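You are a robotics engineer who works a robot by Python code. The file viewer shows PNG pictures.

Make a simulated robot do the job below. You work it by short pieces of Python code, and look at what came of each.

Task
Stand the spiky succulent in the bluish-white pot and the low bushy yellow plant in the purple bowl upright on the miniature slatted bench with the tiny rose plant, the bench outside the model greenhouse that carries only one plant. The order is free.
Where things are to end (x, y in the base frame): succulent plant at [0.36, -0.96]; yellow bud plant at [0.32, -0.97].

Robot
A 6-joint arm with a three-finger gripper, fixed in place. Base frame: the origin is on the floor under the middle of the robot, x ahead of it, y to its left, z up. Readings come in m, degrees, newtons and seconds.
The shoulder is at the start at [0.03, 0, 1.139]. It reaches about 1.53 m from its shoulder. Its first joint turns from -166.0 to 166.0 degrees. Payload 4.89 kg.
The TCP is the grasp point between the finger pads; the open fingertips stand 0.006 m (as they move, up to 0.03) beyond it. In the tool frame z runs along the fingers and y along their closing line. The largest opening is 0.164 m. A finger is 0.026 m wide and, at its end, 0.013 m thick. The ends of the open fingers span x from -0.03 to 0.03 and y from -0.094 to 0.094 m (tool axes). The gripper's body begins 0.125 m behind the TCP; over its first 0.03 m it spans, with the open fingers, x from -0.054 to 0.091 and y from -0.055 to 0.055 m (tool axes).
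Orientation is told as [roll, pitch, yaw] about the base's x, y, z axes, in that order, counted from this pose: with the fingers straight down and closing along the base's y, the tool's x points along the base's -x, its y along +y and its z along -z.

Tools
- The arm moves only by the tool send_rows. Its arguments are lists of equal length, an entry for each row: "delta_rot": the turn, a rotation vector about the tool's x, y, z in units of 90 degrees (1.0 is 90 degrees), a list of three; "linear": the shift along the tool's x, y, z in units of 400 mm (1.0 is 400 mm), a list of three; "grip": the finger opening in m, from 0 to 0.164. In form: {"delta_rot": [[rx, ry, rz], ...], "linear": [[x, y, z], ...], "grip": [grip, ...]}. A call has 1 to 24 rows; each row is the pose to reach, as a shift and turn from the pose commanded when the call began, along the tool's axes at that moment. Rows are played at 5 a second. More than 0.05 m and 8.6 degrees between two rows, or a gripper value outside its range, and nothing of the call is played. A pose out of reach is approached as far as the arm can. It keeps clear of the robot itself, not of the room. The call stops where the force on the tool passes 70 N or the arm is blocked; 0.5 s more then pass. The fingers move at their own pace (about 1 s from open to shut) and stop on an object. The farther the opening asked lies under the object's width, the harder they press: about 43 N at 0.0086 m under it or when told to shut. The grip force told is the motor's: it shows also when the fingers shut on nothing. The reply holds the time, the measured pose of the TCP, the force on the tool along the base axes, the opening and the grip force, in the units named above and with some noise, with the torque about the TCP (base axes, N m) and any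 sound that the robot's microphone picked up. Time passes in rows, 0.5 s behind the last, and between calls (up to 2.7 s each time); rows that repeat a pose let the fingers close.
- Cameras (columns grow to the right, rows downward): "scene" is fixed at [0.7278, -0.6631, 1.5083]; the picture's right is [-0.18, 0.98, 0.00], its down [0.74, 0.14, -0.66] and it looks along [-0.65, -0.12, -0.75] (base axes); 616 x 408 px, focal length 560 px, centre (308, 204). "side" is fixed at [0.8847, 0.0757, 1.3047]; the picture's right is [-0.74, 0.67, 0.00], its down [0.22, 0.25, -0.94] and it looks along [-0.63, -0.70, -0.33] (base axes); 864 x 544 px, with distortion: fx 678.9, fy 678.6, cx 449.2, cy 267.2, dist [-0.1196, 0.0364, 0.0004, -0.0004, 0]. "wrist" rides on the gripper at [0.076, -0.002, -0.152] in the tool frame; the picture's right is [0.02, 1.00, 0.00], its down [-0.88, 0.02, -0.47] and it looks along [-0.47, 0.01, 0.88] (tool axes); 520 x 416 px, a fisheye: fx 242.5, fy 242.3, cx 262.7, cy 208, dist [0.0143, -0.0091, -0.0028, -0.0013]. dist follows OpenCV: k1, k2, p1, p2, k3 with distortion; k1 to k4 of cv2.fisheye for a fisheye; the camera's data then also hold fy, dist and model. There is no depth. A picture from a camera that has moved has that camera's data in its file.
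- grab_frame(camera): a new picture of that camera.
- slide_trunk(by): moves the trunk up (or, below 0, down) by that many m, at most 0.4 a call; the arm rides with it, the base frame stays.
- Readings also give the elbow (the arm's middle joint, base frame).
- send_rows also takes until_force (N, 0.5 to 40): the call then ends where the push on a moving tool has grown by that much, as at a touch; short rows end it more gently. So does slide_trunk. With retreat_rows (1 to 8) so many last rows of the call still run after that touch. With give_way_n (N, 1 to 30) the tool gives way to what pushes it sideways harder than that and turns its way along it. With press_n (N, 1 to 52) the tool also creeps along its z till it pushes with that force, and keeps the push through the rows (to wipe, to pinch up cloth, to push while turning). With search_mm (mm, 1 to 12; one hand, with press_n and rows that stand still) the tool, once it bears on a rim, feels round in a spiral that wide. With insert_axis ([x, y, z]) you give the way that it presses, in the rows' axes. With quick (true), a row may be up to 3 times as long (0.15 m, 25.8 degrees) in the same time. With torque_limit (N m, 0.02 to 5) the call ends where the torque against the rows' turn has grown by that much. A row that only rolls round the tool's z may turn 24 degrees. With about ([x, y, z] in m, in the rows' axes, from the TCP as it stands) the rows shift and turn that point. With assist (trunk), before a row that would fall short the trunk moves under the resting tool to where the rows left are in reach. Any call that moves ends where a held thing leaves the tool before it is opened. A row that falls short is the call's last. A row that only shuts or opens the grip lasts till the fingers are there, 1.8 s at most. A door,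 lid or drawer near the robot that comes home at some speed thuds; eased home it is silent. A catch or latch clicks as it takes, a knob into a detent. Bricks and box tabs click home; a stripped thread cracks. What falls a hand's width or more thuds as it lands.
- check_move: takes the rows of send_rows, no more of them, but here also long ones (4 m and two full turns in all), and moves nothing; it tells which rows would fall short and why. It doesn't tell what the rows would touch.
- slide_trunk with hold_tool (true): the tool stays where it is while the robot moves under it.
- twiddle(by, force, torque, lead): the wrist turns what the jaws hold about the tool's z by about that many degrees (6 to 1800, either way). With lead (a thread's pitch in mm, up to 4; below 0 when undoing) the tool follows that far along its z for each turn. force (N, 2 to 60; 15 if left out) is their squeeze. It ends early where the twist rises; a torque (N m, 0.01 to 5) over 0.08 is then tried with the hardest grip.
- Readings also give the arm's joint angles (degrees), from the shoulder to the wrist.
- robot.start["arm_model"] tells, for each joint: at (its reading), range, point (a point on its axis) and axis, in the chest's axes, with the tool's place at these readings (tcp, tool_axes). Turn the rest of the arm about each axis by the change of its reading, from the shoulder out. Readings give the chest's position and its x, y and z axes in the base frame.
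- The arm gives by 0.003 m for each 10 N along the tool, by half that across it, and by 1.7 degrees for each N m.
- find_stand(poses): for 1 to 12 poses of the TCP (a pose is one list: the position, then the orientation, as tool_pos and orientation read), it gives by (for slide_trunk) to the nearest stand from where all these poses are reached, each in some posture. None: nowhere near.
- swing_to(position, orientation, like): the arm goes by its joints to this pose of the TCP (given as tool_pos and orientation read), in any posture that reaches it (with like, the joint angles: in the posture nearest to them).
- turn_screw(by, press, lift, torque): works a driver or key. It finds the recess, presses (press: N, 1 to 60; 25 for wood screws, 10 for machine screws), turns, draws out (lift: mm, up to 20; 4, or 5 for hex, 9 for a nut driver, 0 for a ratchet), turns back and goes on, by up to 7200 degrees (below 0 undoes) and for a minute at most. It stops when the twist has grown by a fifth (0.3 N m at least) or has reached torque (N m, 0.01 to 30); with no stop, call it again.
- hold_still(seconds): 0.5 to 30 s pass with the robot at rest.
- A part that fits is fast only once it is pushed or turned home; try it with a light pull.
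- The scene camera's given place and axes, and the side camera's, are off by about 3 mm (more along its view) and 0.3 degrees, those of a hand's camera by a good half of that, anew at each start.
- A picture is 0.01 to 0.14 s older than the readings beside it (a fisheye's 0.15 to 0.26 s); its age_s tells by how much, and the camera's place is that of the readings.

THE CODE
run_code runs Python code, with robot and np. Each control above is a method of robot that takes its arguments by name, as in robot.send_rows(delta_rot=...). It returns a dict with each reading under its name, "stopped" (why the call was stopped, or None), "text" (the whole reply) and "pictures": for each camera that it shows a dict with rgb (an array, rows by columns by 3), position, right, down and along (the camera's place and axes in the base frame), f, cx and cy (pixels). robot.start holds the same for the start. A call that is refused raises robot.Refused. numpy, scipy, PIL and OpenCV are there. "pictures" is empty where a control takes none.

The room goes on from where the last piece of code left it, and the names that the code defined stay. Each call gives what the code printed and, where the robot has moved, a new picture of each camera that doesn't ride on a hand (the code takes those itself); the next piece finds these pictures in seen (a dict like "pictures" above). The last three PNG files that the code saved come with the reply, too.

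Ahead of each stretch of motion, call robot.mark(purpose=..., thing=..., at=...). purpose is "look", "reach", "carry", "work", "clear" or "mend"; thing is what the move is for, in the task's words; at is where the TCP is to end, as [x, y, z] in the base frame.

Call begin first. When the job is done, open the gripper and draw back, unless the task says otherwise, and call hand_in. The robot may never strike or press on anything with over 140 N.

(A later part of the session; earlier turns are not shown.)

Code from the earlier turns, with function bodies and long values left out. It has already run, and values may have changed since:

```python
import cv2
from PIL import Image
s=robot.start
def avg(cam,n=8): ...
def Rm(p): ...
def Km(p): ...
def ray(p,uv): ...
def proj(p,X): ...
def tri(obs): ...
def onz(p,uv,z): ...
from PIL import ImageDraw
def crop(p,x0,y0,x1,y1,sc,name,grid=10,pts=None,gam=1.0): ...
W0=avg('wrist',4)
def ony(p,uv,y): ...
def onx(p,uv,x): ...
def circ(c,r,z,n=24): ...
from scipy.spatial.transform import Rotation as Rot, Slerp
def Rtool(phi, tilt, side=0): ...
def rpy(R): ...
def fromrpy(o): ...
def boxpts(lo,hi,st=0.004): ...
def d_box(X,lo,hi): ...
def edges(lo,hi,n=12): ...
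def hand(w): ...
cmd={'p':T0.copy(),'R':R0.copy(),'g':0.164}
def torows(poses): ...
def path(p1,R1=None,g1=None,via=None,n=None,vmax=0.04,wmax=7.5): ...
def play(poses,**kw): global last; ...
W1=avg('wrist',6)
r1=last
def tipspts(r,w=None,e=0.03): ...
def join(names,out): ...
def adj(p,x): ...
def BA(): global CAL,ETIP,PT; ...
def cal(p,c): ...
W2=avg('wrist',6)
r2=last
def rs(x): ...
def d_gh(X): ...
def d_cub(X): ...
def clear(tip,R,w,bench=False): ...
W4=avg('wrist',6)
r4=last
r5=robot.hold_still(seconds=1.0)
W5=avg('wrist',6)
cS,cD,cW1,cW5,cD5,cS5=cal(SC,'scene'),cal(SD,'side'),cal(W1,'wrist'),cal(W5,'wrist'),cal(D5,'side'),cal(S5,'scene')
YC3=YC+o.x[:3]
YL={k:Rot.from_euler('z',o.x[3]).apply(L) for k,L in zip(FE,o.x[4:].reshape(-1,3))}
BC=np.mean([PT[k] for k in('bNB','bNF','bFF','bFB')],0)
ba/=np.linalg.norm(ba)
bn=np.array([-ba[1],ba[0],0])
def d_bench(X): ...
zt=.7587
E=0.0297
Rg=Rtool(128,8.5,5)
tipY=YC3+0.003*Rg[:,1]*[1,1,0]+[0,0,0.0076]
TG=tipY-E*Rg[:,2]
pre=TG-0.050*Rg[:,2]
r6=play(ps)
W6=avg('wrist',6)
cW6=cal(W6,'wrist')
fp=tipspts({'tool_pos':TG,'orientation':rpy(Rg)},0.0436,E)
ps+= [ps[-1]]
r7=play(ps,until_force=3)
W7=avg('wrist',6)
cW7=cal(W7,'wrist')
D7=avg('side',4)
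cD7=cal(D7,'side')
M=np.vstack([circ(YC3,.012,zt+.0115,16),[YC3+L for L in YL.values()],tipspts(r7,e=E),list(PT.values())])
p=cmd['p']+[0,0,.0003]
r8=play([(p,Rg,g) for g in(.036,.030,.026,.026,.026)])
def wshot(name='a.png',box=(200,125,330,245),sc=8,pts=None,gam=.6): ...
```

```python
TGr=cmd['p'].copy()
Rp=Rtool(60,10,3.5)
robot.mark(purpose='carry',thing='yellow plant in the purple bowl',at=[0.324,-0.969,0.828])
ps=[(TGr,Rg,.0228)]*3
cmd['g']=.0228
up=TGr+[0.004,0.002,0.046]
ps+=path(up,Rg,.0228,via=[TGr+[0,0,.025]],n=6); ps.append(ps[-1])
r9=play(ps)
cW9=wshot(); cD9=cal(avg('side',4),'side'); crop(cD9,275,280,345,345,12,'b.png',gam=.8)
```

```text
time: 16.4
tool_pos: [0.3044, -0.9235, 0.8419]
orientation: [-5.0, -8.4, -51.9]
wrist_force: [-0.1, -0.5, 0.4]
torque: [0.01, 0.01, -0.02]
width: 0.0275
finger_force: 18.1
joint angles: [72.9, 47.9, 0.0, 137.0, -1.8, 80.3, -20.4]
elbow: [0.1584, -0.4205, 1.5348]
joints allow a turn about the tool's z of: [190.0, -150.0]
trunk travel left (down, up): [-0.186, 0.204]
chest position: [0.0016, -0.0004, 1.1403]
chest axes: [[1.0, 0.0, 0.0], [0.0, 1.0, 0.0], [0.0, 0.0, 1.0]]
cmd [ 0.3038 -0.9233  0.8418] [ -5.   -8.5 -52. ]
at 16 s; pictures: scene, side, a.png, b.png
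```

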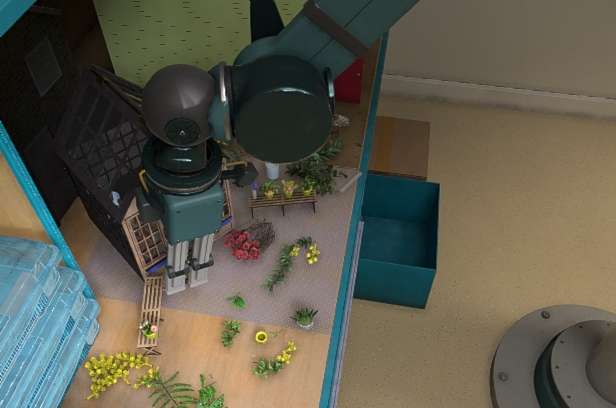

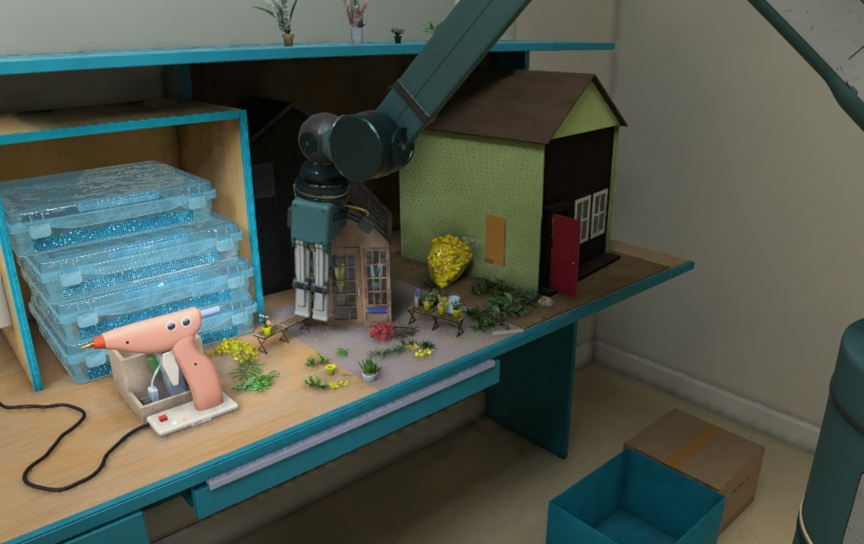

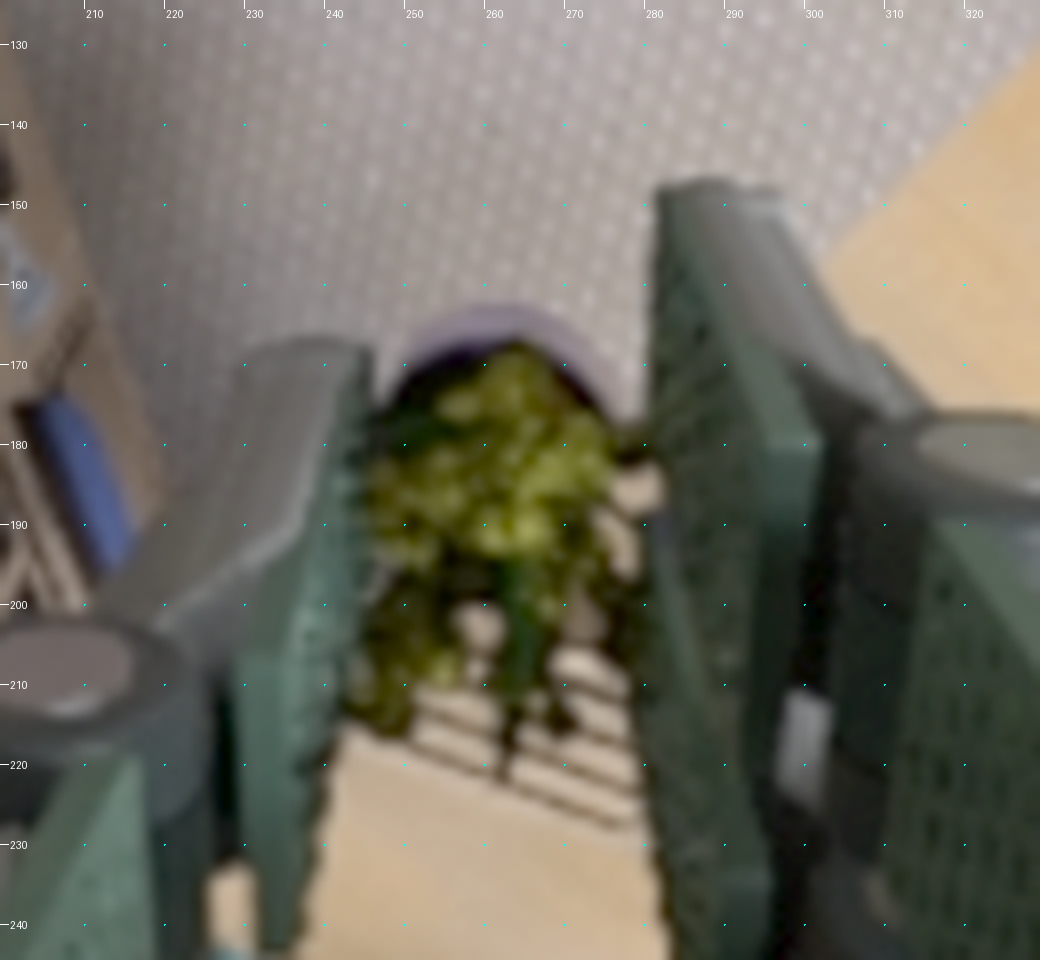

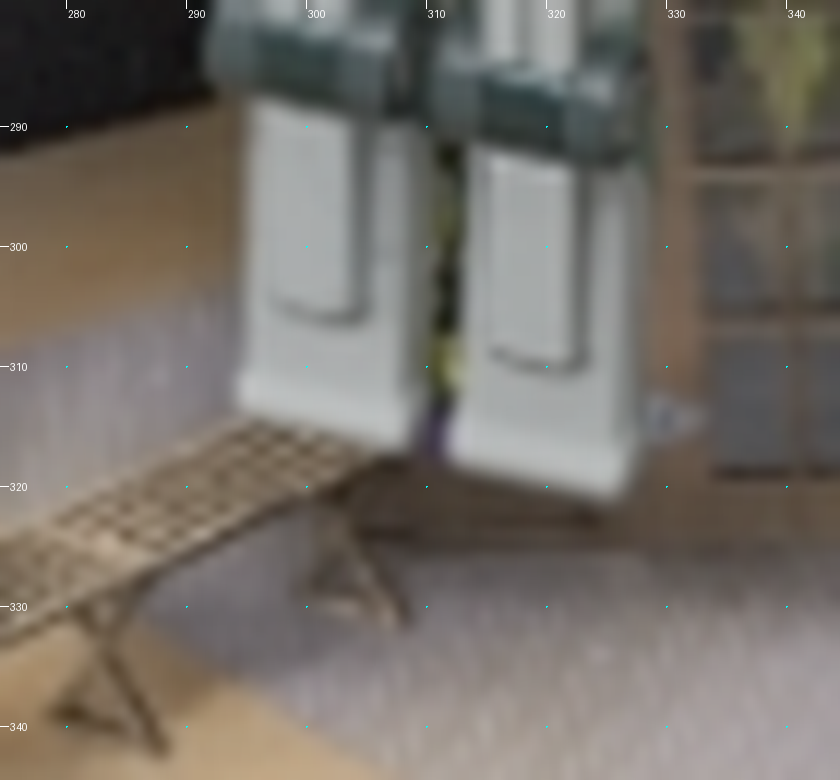

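```python
# mean camera mount in the tool frame
def mount(w,r):
    R=fromrpy(r['orientation']);return R.T@(w['position']-np.array(r['tool_pos'])),Rm(w)@R
ms=[mount(cal(w,'wrist'),r) for w,r in((W0,s),(W1,r1),(W2,r2),(W4,r4),(W5,r5),(W6,r6),(W7,r7))]
WT=dict(cW9);WT['position']=np.mean([m[0] for m in ms],0);WT['right'],WT['down'],WT['along']=np.mean([m[1] for m in ms],0)
print(np.array([m[0] for m in ms]))
h=.0275/2
tipsT=np.array([(.013,-h,.0292),(.03,h,.0292),(.004,h,.0292),(-.004,h,.0292)])
print(proj(WT,tipsT))
base0=Rg.T@(YC3-np.array(r8['tool_pos']));print(base0)
def plantM(base,Rpl):
    L=np.vstack([circ([0,0],.0105,0,20),circ([0,0],.0122,.0115,20),list(YL.values())]);return base+L@Rpl.T
Rpl=Rot.from_euler('x',-2,degrees=True).as_matrix()@Rg.T
baseY=base0+[0.0012,.0018,0]
print(Rpl[:,2],Rg.T[:,2])
crop(WT,225,140,305,230,12,'a.png',gam=.5,pts=proj(WT,np.vstack([plantM(baseY,Rpl),tipsT])))
Rp=Rtool(62,10,4.5)
goalY=BC-.039*ba; TP=goalY-Rp@baseY; print(goalY,TP)
print(clear(TP+.03*Rp[:,2],Rp,.04))
hov=TP+[0,0,.008]
ps=path(hov,Rp,None,via=[[.325,-.925,.846],hov+[.006,.018,.008]],vmax=.02)
for p,R,g in ps: print(p,clear(p+.03*R[:,2],R,.0275),clear(p+.03*R[:,2],R,.0275,True)['two'][1],round((p+R@baseY)[2]-BC[2],4))
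```

```text
[[ 0.0735 -0.0027 -0.1527]
 [ 0.0739 -0.0022 -0.153 ]
 [ 0.0738 -0.0019 -0.1532]
 [ 0.0742 -0.0009 -0.1519]
 [ 0.0745 -0.0023 -0.1509]
 [ 0.0741 -0.0016 -0.1543]
 [ 0.073  -0.0002 -0.1544]]
[[246.1051 165.873 ]
 [282.0133 145.7635]
 [280.3873 177.1925]
 [279.8832 186.307 ]]
[ 0.0015 -0.0018  0.0373]
[-0.1478 -0.1205 -0.9816] [-0.1478 -0.0862 -0.9853]
[ 0.319  -0.974   0.7909] [ 0.3234 -0.9721  0.8279]
{'thumb': (12, 84), 'two': (23, 14), 'body': (8, 8), 'wrist': (63, 34)}
[ 0.3064 -0.9237  0.8423] {'thumb': (20, 103), 'two': (64, 86), 'body': (12, 86), 'wrist': (47, 71)} 28 0.0143
[ 0.31   -0.9247  0.8429] {'thumb': (22, 101), 'two': (62, 83), 'body': (14, 84), 'wrist': (53, 71)} 27 0.0149
[ 0.3141 -0.9269  0.8435] {'thumb': (24, 98), 'two': (60, 78), 'body': (15, 80), 'wrist': (58, 70)} 26 0.0155
[ 0.318  -0.9306  0.8439] {'thumb': (26, 95), 'two': (56, 71), 'body': (16, 74), 'wrist': (63, 70)} 26 0.0159
[ 0.3213 -0.9355  0.8439] {'thumb': (27, 92), 'two': (50, 63), 'body': (16, 65), 'wrist': (67, 69)} 24 0.0159
[ 0.3238 -0.9416  0.8434] {'thumb': (27, 89), 'two': (44, 54), 'body': (15, 56), 'wrist': (70, 68)} 22 0.0155
[ 0.3253 -0.9483  0.8426] {'thumb': (24, 86), 'two': (38, 46), 'body': (14, 47), 'wrist': (71, 65)} 20 0.0146
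[ 0.3258 -0.9549  0.8413] {'thumb': (21, 84), 'two': (31, 36), 'body': (12, 40), 'wrist': (71, 53)} 17 0.0134
[ 0.3256 -0.961   0.8398] {'thumb': (18, 81), 'two': (26, 28), 'body': (11, 31), 'wrist': (71, 43)} 14 0.0119
[ 0.325  -0.966   0.8383] {'thumb': (16, 80), 'two': (21, 20), 'body': (10, 21), 'wrist': (70, 37)} 12 0.0104
[ 0.3241 -0.9698  0.8369] {'thumb': (14, 78), 'two': (18, 16), 'body': (9, 13), 'wrist': (69, 35)} 10 0.009
[ 0.3234 -0.9721  0.8359] {'thumb': (13, 78), 'two': (17, 14), 'body': (9, 8), 'wrist': (68, 35)} 9 0.008
at 16 s; pictures: a.png
```

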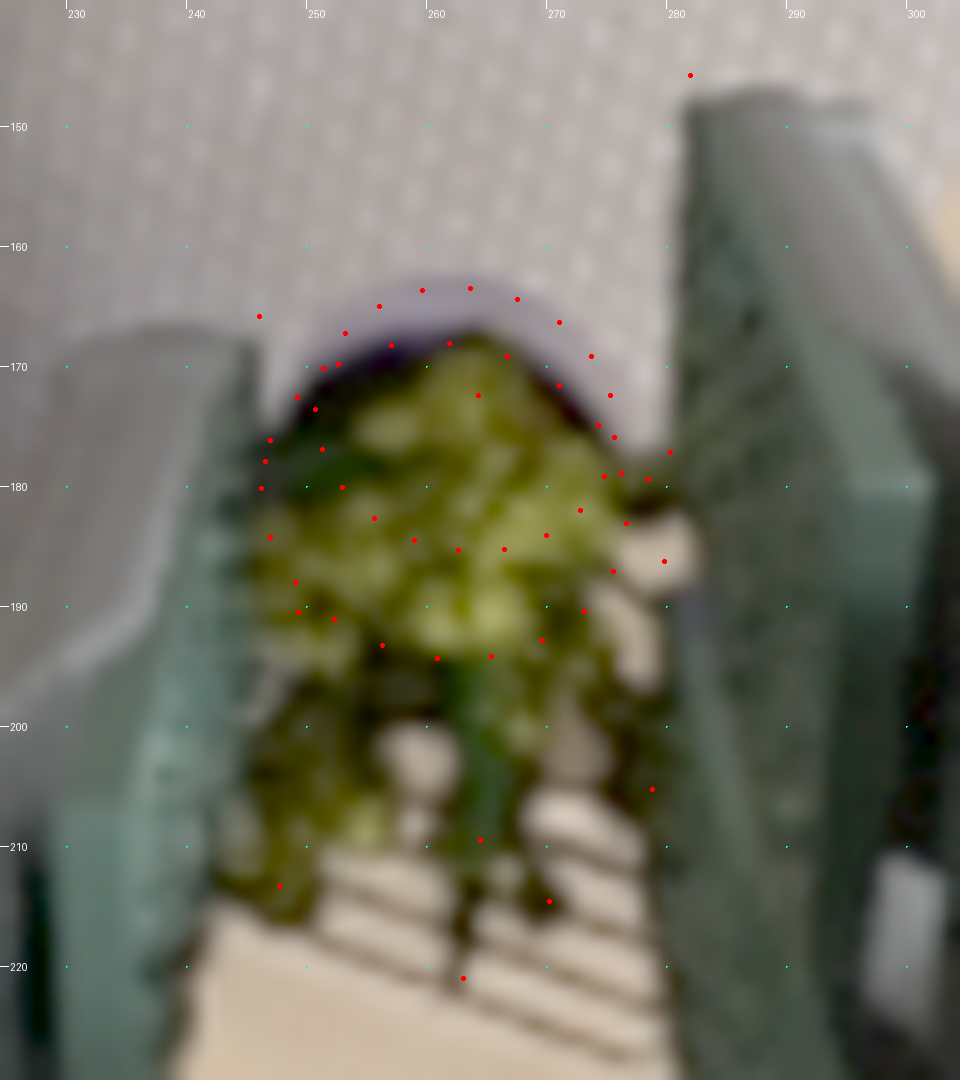

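```python
baseY=base0+[0.0022,.0014,0.0]
for phi,tilt,side in((62,10,4.5),(60,10,3.5),(58,9.5,3),(56,9,3),(56,9.5,2.5),(58,10,3),(55,8.5,2.5)):
    R=Rtool(phi,tilt,side);T=goalY-R@baseY
    ring=T+(baseY+circ([0,0],.0105,0,20)@Rpl.T)@R.T
    f=lambda w:(tipspts({'tool_pos':T,'orientation':rpy(R)},w,E)[:,2].min()-ring[:,2].min()).round(4)
    print(phi,tilt,side,clear(T+.03*R[:,2],R,.038),f(.0275),f(.038),np.degrees(np.arccos((R@Rpl)[2,2])).round(1))
```

```text
62 10 4.5 {'thumb': (11, 82), 'two': (22, 13), 'body': (8, 7), 'wrist': (63, 34)} 0.0013 0.0009 2.9
60 10 3.5 {'thumb': (12, 84), 'two': (20, 15), 'body': (8, 7), 'wrist': (59, 39)} 0.0019 0.0016 3.8
58 9.5 3 {'thumb': (13, 85), 'two': (19, 15), 'body': (8, 7), 'wrist': (57, 41)} 0.0025 0.0022 4.1
56 9 3 {'thumb': (14, 85), 'two': (18, 15), 'body': (8, 6), 'wrist': (57, 40)} 0.0027 0.0024 4.0
56 9.5 2.5 {'thumb': (14, 86), 'two': (17, 16), 'body': (9, 8), 'wrist': (55, 43)} 0.0028 0.0026 4.6
58 10 3 {'thumb': (13, 85), 'two': (19, 16), 'body': (9, 7), 'wrist': (58, 41)} 0.0023 0.002 4.2
55 8.5 2.5 {'thumb': (14, 86), 'two': (17, 16), 'body': (7, 8), 'wrist': (54, 39)} 0.0032 0.003 4.5
at 16 s; pictures: none, as the robot has not moved
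```

```python
Rp=Rtool(62.5,10.5,4)
goalY=BC-.0385*ba+.0005*bn; TP=goalY-Rp@baseY; print(goalY,TP,clear(TP+.03*Rp[:,2],Rp,.038))
robot.mark(purpose='carry',thing='yellow plant in the purple bowl',at=TP.tolist())
hov=TP+[0,0,.007]
ps=path(hov,Rp,None,via=[[.327,-.922,.846],hov+[.008,.022,.009]],vmax=.02,wmax=6); ps+=[ps[-1]]*2
r10=play(ps)
S10=avg('scene',6);D10=avg('side',6);cS10,cD10=cal(S10,'scene'),cal(D10,'side')
Tn,Rn=np.array(r10['tool_pos']),fromrpy(r10['orientation'])
M=np.vstack([[PT[k] for k in('bNB','bNF','bFF','bFB','bMid','rose','footM','footF')],circ(goalY,.0105,BC[2],16)])
cW10=wshot(box=(180,70,350,250),sc=6,pts=M)
M2=Tn+plantM(baseY,Rpl)[:20]@Rn.T
crop(cS10,115,240,195,330,8,'c1.png',gam=.7,pts=proj(cS10,M2));crop(cD10,255,280,325,345,11,'c2.png',gam=.7,pts=proj(cD10,M2));join(['c1.png','c2.png'],'b.png')
```

```text
[ 0.3194 -0.9734  0.7909] [ 0.3235 -0.9721  0.8281] {'thumb': (12, 83), 'two': (22, 15), 'body': (9, 10), 'wrist': (62, 36)}
time: 19.9
tool_pos: [0.3242, -0.9716, 0.8356]
orientation: [-3.9, -10.5, -117.4]
wrist_force: [-0.8, -0.2, 0.5]
mean force: [-0.14, 0.11, -0.24]
torque: [0.01, 0.0, -0.02]
width: 0.0275
finger_force: 17.3
joint angles: [70.1, 54.1, 0.0, 131.1, -10.4, 85.8, 48.1]
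elbow: [0.1943, -0.4506, 1.4881]
joints allow a turn about the tool's z of: [120.0, -220.0]
trunk travel left (down, up): [-0.186, 0.204]
chest position: [0.0016, -0.0004, 1.1403]
chest axes: [[1.0, 0.0, 0.0], [0.0, 1.0, 0.0], [0.0, 0.0, 1.0]]
cmd [ 0.3235 -0.9721  0.8351] [  -4.   -10.5 -117.5]
at 20 s; pictures: scene, side, a.png, b.png
```

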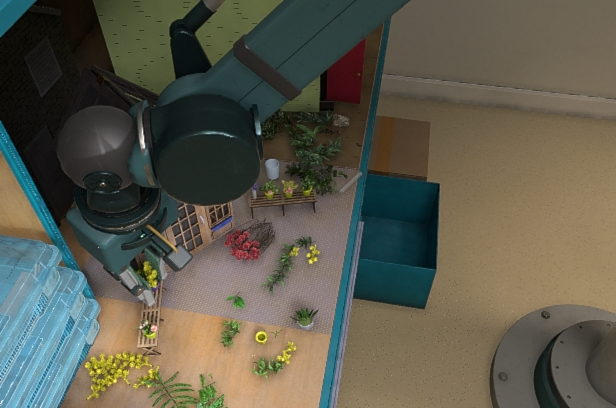

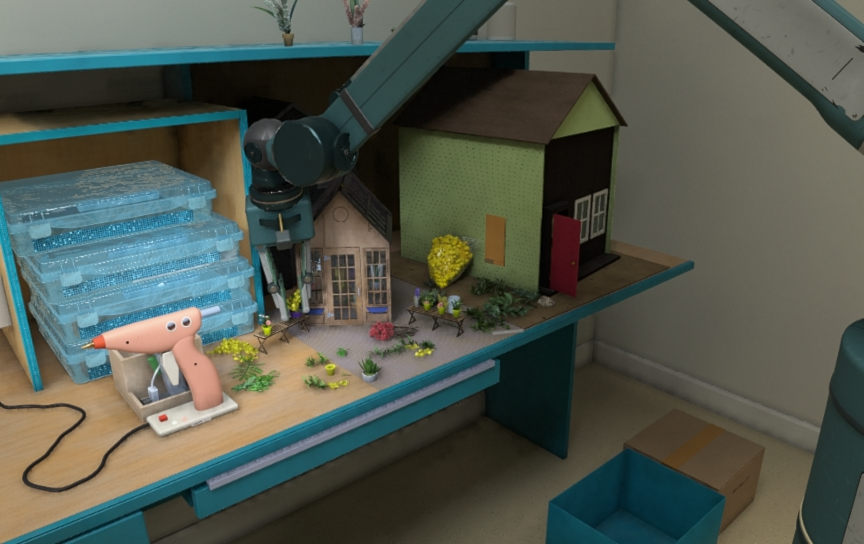

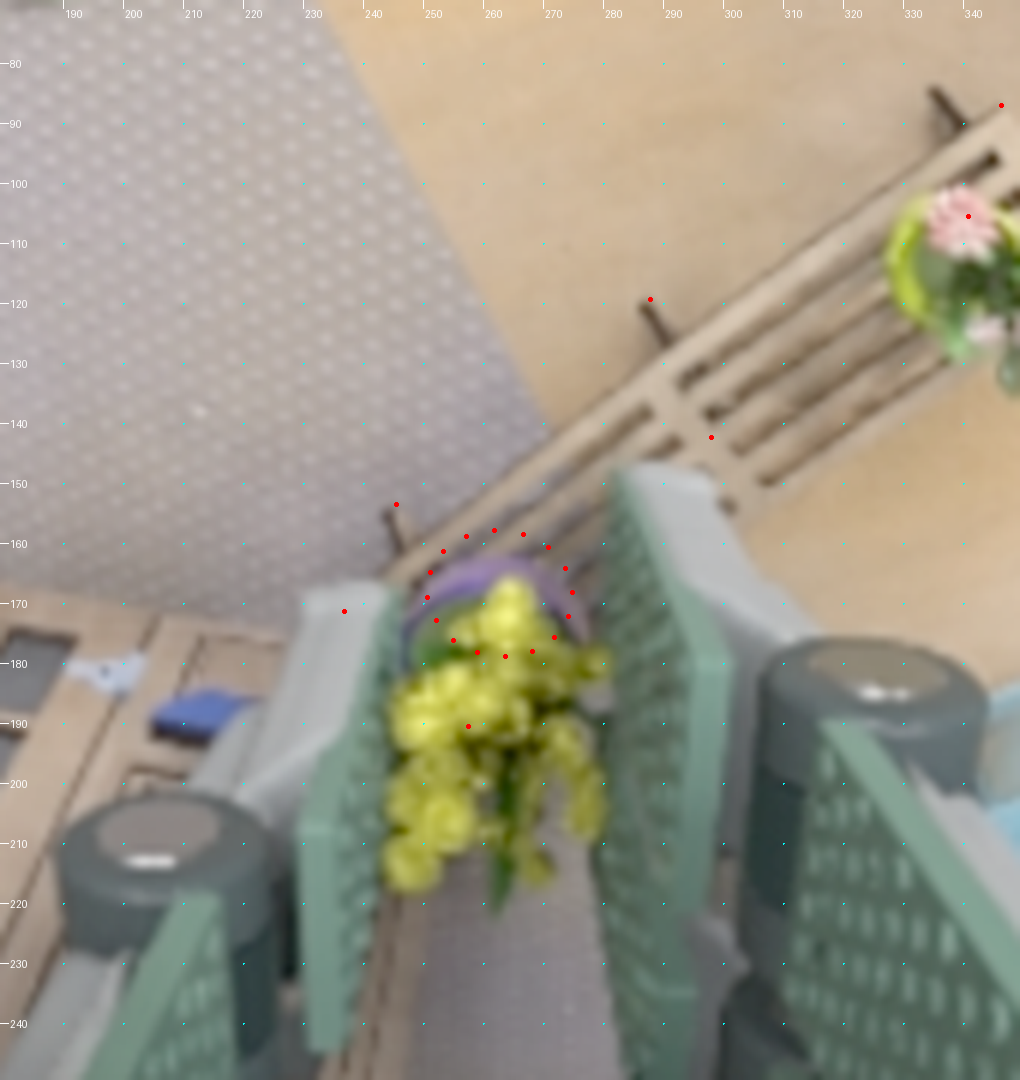

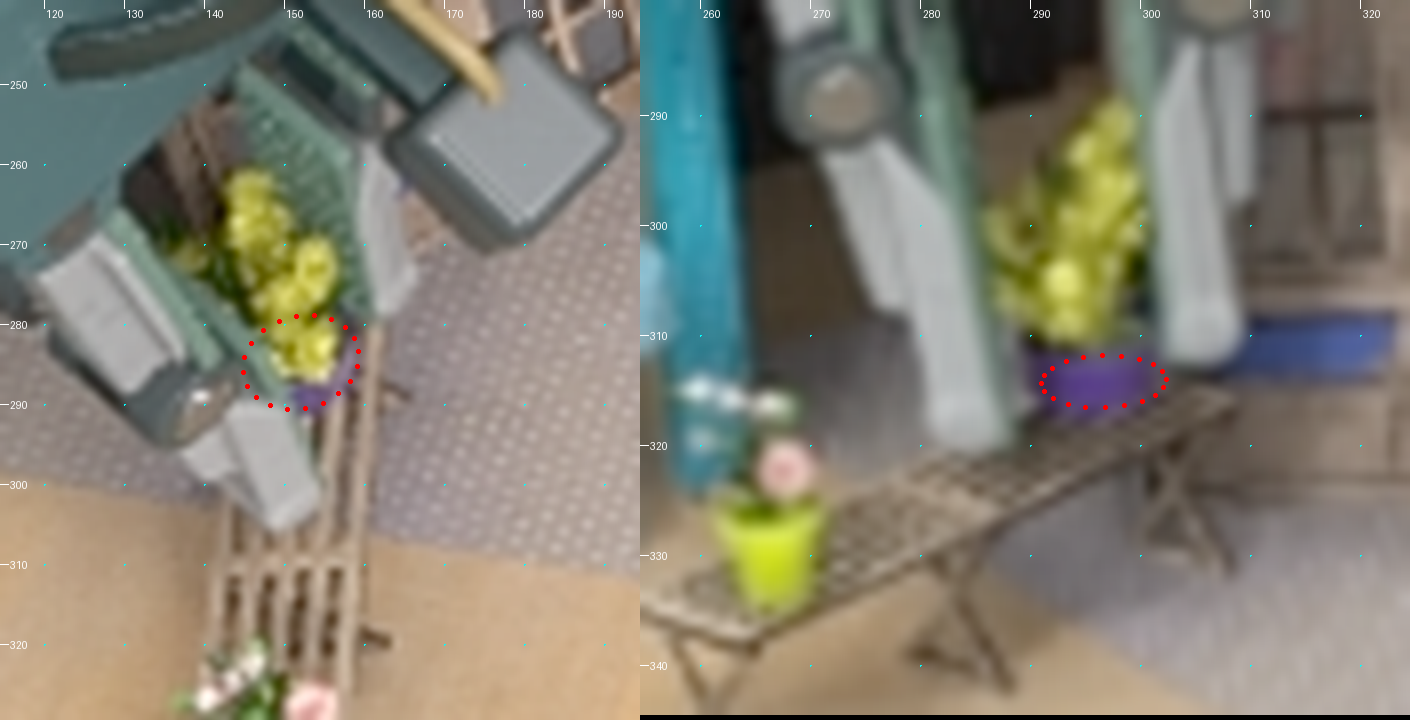

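```python
p0=cmd['p'].copy()
ps=[(p0+np.array([-.0004,-.0003,0])*min(1,d/.004)-[0,0,d],Rp,cmd['g']) for d in(.0015,.003,.0042,.0052,.006,.0067,.0074,.0081,.0088)]
r11=play(ps,until_force=1.5)
cD11=cal(avg('side',6),'side');cS11=cal(avg('scene',6),'scene')
cW11=wshot(box=(180,70,380,250),sc=6,pts=M)
crop(cS11,115,240,195,330,8,'c1.png',gam=.7);crop(cD11,255,280,325,345,11,'c2.png',gam=.7);join(['c1.png','c2.png'],'b.png')
```

```text
time: 22.0
tool_pos: [0.3235, -0.973, 0.829]
orientation: [-3.9, -10.5, -117.4]
wrist_force: [-0.3, -0.2, -0.3]
torque: [0.0, 0.03, 0.02]
width: 0.0275
finger_force: 17.4
joint angles: [70.2, 54.5, 0.0, 131.5, -10.4, 85.8, 48.0]
elbow: [0.1912, -0.4524, 1.4849]
joints allow a turn about the tool's z of: [120.0, -220.0]
trunk travel left (down, up): [-0.186, 0.204]
chest position: [0.0016, -0.0004, 1.1402]
chest axes: [[1.0, 0.0, 0.0], [0.0, 1.0, 0.0], [0.0, 0.0, 1.0]]
stopped in row 8: the force on the tool changed by as much as was asked; the commanded pose now lies on the row's line, as far along as the tool got
cmd [ 0.3235 -0.973   0.829 ] [  -3.9  -10.5 -117.4]
at 22 s; pictures: scene, side, a.png, b.png
```

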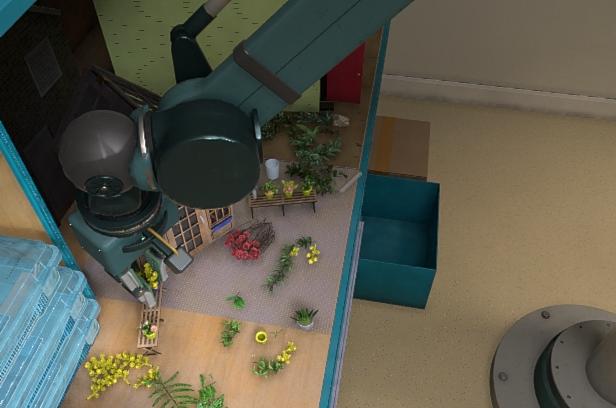

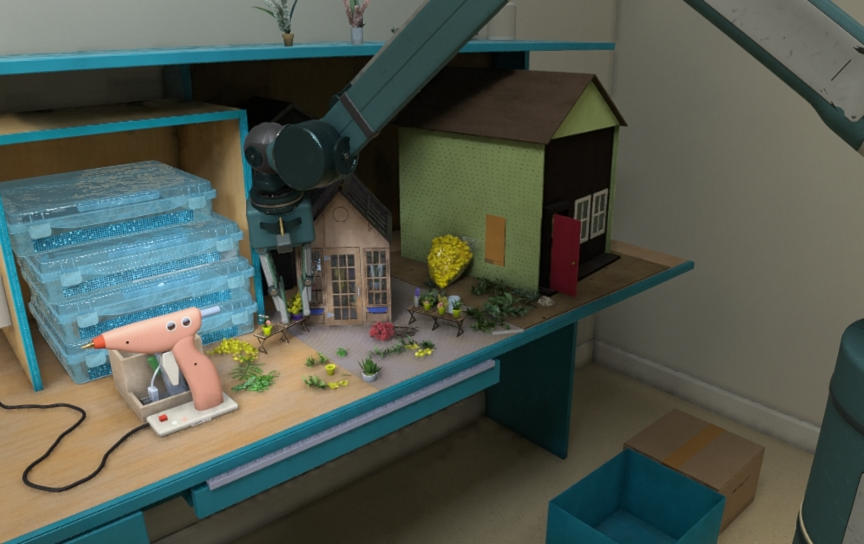

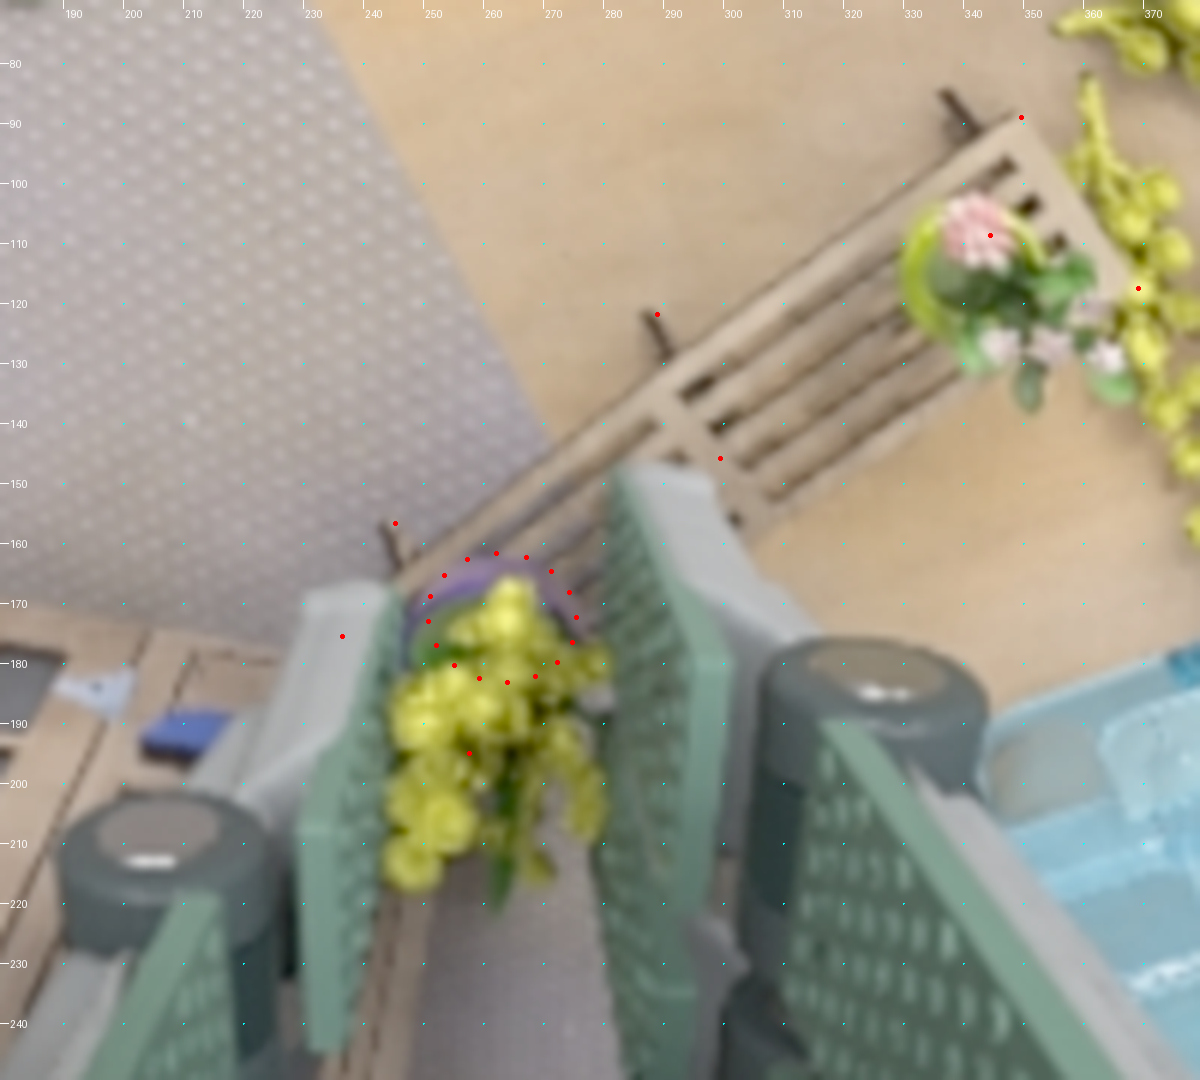

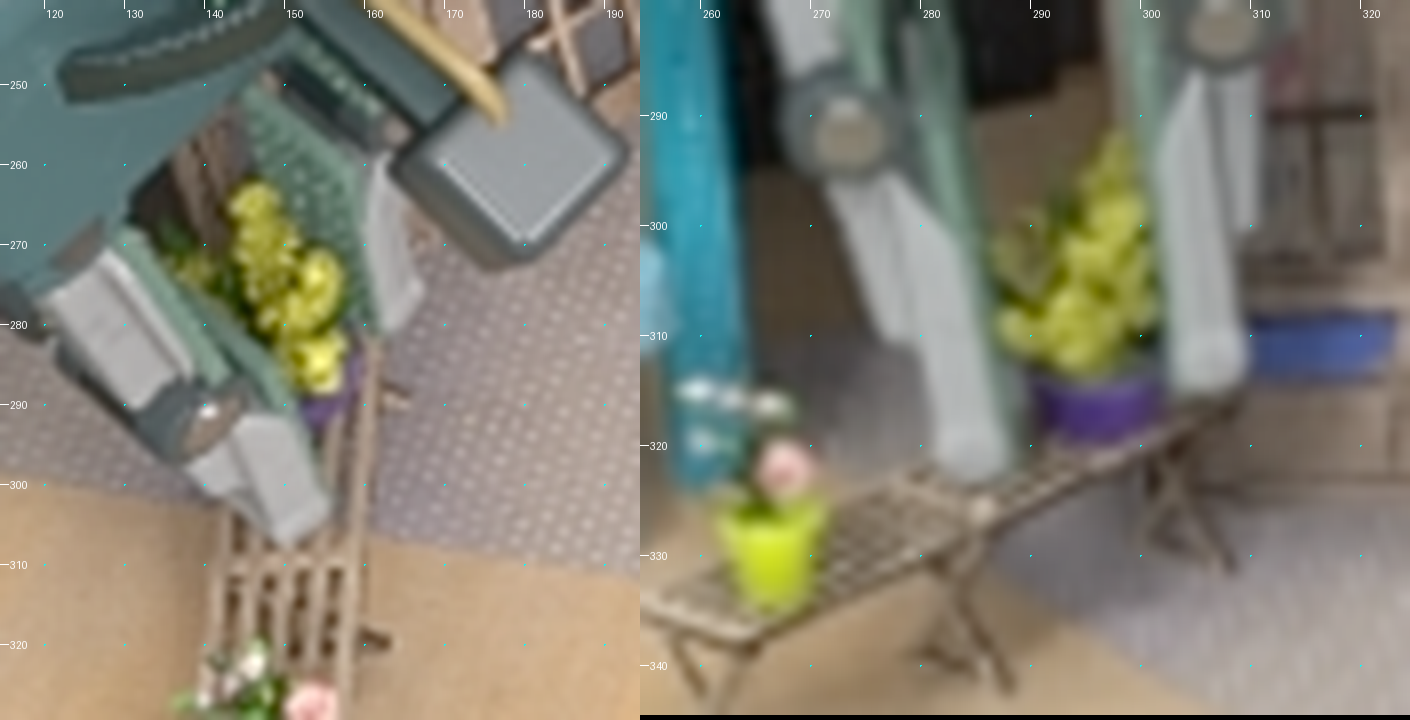

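```python
cmd['R']=Rp.copy(); p0=cmd['p'].copy()
robot.mark(purpose='clear',thing='yellow plant in the purple bowl',at=(p0-0.052*Rp[:,2]).tolist())
r12=play([(p0+[0,0,dz],Rp,g) for dz,g in((0,.0265),(0,.030),(.0004,.0335),(.001,.037),(.0015,.0405),(.0015,.0405))])
cD12=cal(avg('side',6),'side');cS12=cal(avg('scene',6),'scene')
cW12=wshot(box=(180,70,380,250),sc=6,pts=M)
crop(cS12,115,240,195,330,8,'c1.png',gam=.7);crop(cD12,255,280,325,345,11,'c2.png',gam=.7);join(['c1.png','c2.png'],'b.png')
```

```text
time: 23.6
tool_pos: [0.3229, -0.9718, 0.8321]
orientation: [-3.9, -10.5, -117.4]
wrist_force: [-0.2, 1.0, -1.0]
torque: [0.0, -0.03, 0.01]
width: 0.0411
finger_force: 0.1
joint angles: [70.2, 54.4, 0.0, 131.4, -10.4, 85.8, 48.0]
elbow: [0.1931, -0.4548, 1.4842]
joints allow a turn about the tool's z of: [120.0, -220.0]
trunk travel left (down, up): [-0.186, 0.204]
chest position: [0.0016, -0.0004, 1.1402]
chest axes: [[1.0, 0.0, 0.0], [0.0, 1.0, 0.0], [0.0, 0.0, 1.0]]
cmd [ 0.3235 -0.973   0.8305] [  -4.   -10.5 -117.5]
at 24 s; pictures: scene, side, a.png, b.png
```

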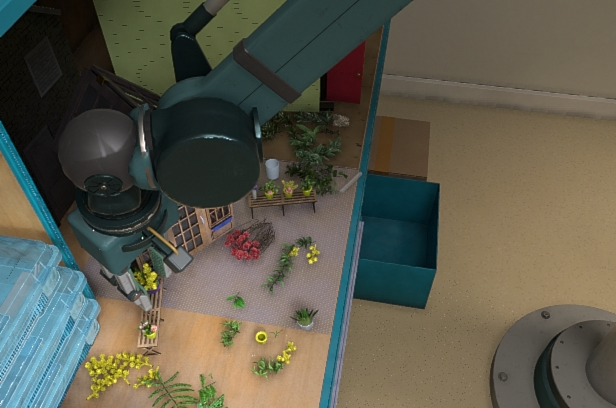

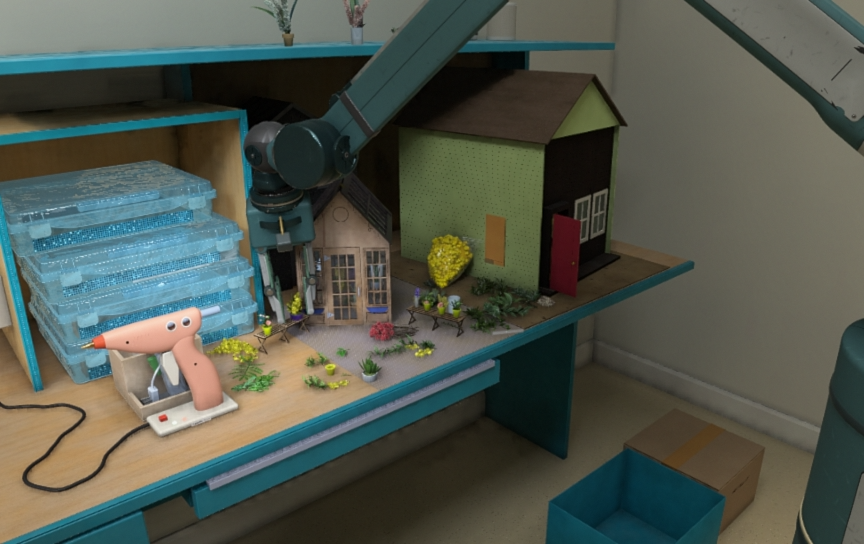

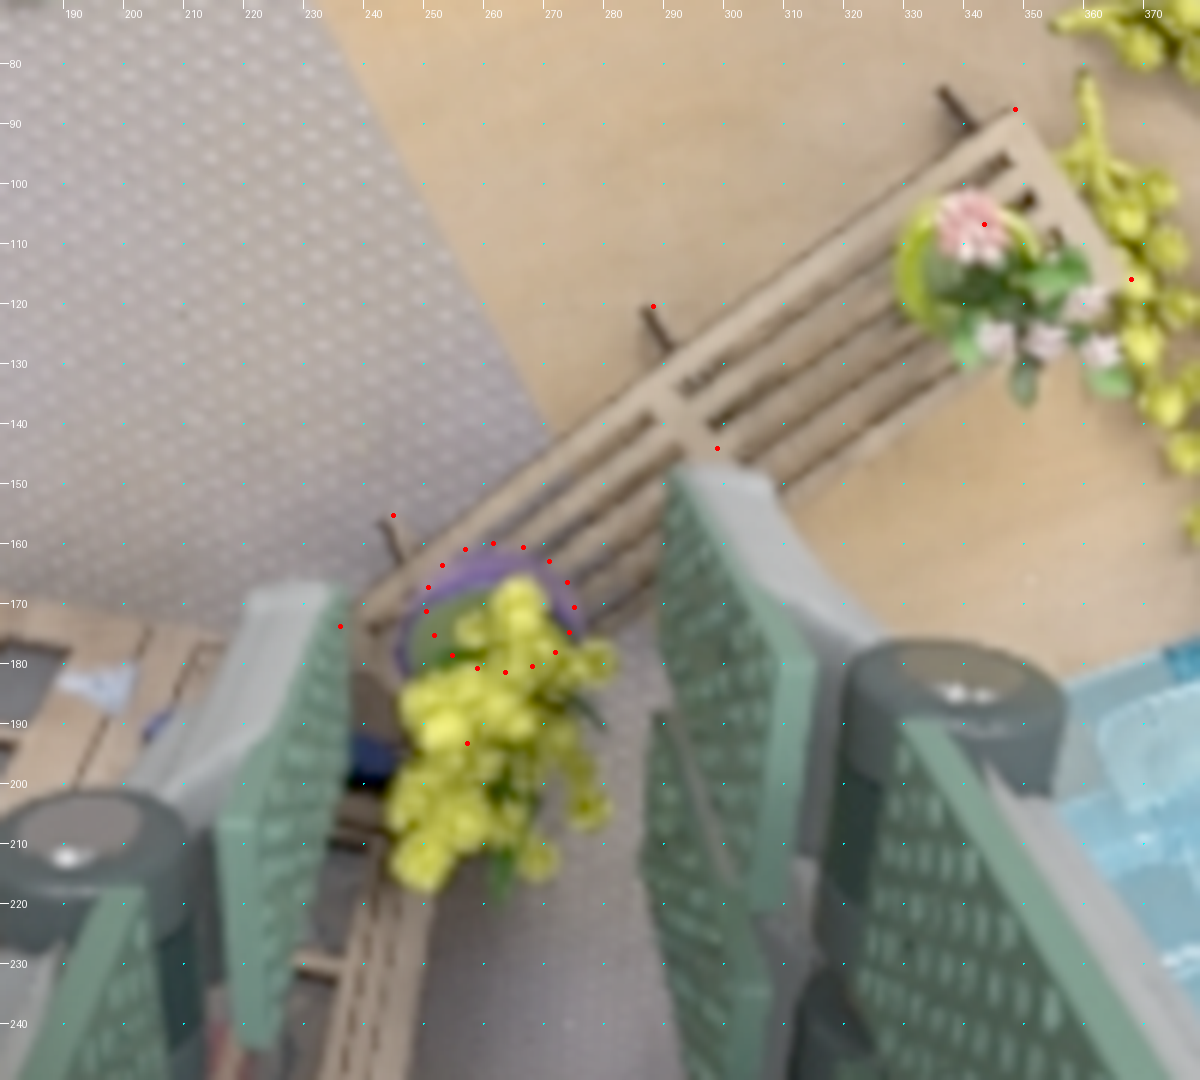

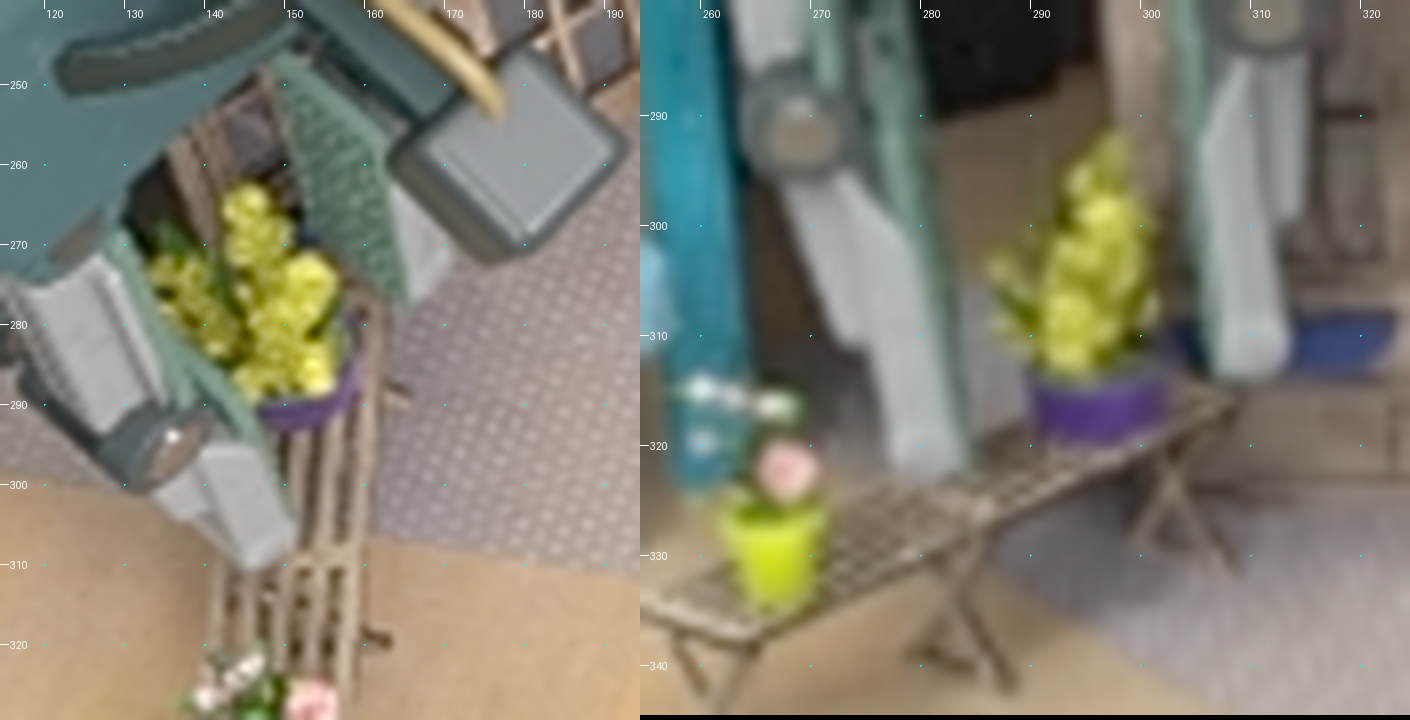

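```python
def bf(X): X=np.atleast_2d(X); return np.c_[(X-BC)@ba,(X-BC)@bn,X[:,2]-BC[2]].squeeze()
for k,o in {'w3':[(cW12,(345.3,125.5)),(cS,(146,322.3)),(cD,(266.3,316.2))],'w2':[(cW12,(353.7,126.3)),(cS,(143.5,324.7)),(cD,(262.6,315.6))],
 'leaf1':[(cW12,(340,131)),(cS,(146.3,319.7)),(cD,(269,316.7))],'leaf2':[(cW12,(350,137)),(cS,(141,321.3))],'bloom':[(cW12,(341.5,107)),(cS,(153.4,327.7)),(cD,(267.7,322.1))],
 'rim':[(cW12,(341,114)),(cS,(149.3,331)),(cD,(266.2,326))],
 'Y tipB':[(cW12,(266,170)),(cS12,(153.7,285.7)),(cD12,(293,308.3))],'Y tipA':[(cW12,(251,190)),(cS12,(153.3,274)),(cD12,(296.3,299.5))],'Y budF':[(cW12,(279,179.5)),(cD12,(288.5,309.5))],'Y budC':[(cW12,(277.7,204)),(cD12,(286.8,303.5)),(cS12,(134.5,274))],
 'Y base':[(cS12,(152.2,287)),(cD12,(296.2,317.6))]}.items():
    X,e=tri(o);print(k,bf(X),e)
SU=tri([(cS,(304.3,319.2)),(cD,(369.2,372.2)),(cW1,(320.1,49.3))])[0];print('rim',SU); SU[2]=zt
def mask(p,box,fn):
    a=cv2.resize(p['rgb'],None,fx=4,fy=4,interpolation=cv2.INTER_CUBIC).astype(float);m=fn(a[...,0],a[...,1],a[...,2]);mm=np.zeros_like(m);x0,y0,x1,y1=np.array(box)*4;mm[y0:y1,x0:x1]=m[y0:y1,x0:x1];return mm
mv=[(cW1,mask(cW1,(305,27,340,73),lambda r,g,b:(r<75)&((g>r+2)|(r<45)))),(cW5,mask(cW5,(391,26,423,72),lambda r,g,b:(r<80))),
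    (cS,mask(cS,(287,305,321,326),lambda r,g,b:(g>r-9))),(cD,mask(cD,(356,355,383,376),lambda r,g,b:(g>r-3)))]
g=np.stack(np.meshgrid(np.arange(-.03,.03,.0007),np.arange(-.03,.03,.0007),np.arange(.014,.05,.001),indexing='ij'),-1).reshape(-1,3)
ok=np.ones(len(g),bool)
for p,m in mv:
    m=cv2.dilate(m.astype(np.uint8),np.ones((3,3),np.uint8))>0
    idx=np.where(ok)[0];uv=np.round((proj(p,SU+g[idx])+.5)*4-.5).astype(int);ok[idx]=m[uv[:,1].clip(0,m.shape[0]-1),uv[:,0].clip(0,m.shape[1]-1)]
HS=g[ok];print(len(HS),HS[:,2].max())
im=Image.new('RGB',(1400,700),'white');d=ImageDraw.Draw(im)
u=np.array([np.cos(np.radians(28)),np.sin(np.radians(28)),0])
for q in HS[np.argsort(HS[:,2])]:
    c=int((q[2]-.014)/.03*255);X,Yy=350+q[0]*1e4,350-q[1]*1e4;d.rectangle([X-4,Yy-4,X+4,Yy+4],fill=(c,150,255-c))
    X,Yy=1050+q@u*1e4,600-q[2]*1e4;d.rectangle([X-4,Yy-5,X+4,Yy+5],fill=(c,150,255-c))
d.ellipse([225,225,475,475],outline='black');d.polygon([925,485,1175,485,1155,600,945,600],outline='black');im.save('a.png')
for a in range(0,180,10):
    u=np.array([np.cos(np.radians(a)),np.sin(np.radians(a)),0]);print(a,(HS@u).min().round(4),(HS@u).max().round(4))
crop(cW1,295,25,345,75,12,'c1.png',gam=.35);crop(cW5,380,22,430,72,12,'c2.png',gam=.35);join(['c1.png','c2.png'],'b.png')
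```

```text
w3 [0.0392 0.0044 0.0322] [array([0.8, 0.2]), array([ 0. , -0.2]), array([0.2, 0.1])]
w2 [0.0438 0.0014 0.0343] [array([ 1.5, -0.1]), array([-0.3, -0.1]), array([0.7, 0.2])]
leaf1 [0.0335 0.0033 0.0293] [array([-1.2, -0.7]), array([-0.2, -0.1]), array([-0.4, -0.1])]
leaf2 [ 0.0372 -0.003   0.0326] [array([-0.2, -0.8]), array([-0.3, -0.2])]
bloom [0.0445 0.0132 0.025 ] [array([1.1, 0.2]), array([-0.1, -0. ]), array([0.4, 0.1])]
rim [0.042  0.0052 0.014 ] [array([ 1.6, -0.1]), array([-0. , -0.6]), array([0.4, 0.3])]
Y tipB [-0.0235  0.0085  0.0263] [array([2.1, 0.3]), array([ 0.3, -0.2]), array([0.5, 0. ])]
Y tipA [-0.0344  0.0092  0.0407] [array([ 3.4, -1.1]), array([-0.2, -0.4]), array([ 1.1, -0.3])]
Y budF [-0.0247 -0.0056  0.0202] [array([0.6, 0. ]), array([ 0.3, -0. ])]
Y budC [-0.0411 -0.0222  0.0246] [array([-0.5,  3. ]), array([ 1.7, -0.9]), array([-0.3,  3.6])]
Y base [-0.038  -0.001   0.0003] [array([-0.2,  0.3]), array([ 0.2, -0.1])]
rim [ 0.3207 -0.7426  0.7704]
20444 0.04399999999999998
0 -0.0125 0.0141
10 -0.013 0.0141
20 -0.0131 0.0138
30 -0.0134 0.0137
40 -0.0134 0.0137
50 -0.0137 0.0133
60 -0.0144 0.013
70 -0.0149 0.0138
80 -0.0163 0.0158
90 -0.0174 0.0176
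100 -0.0184 0.0191
110 -0.0188 0.0201
120 -0.0187 0.0204
130 -0.0183 0.0202
140 -0.0172 0.0194
150 -0.0157 0.0181
160 -0.0137 0.0162
170 -0.0139 0.0139
at 24 s; pictures: a.png, b.png
```

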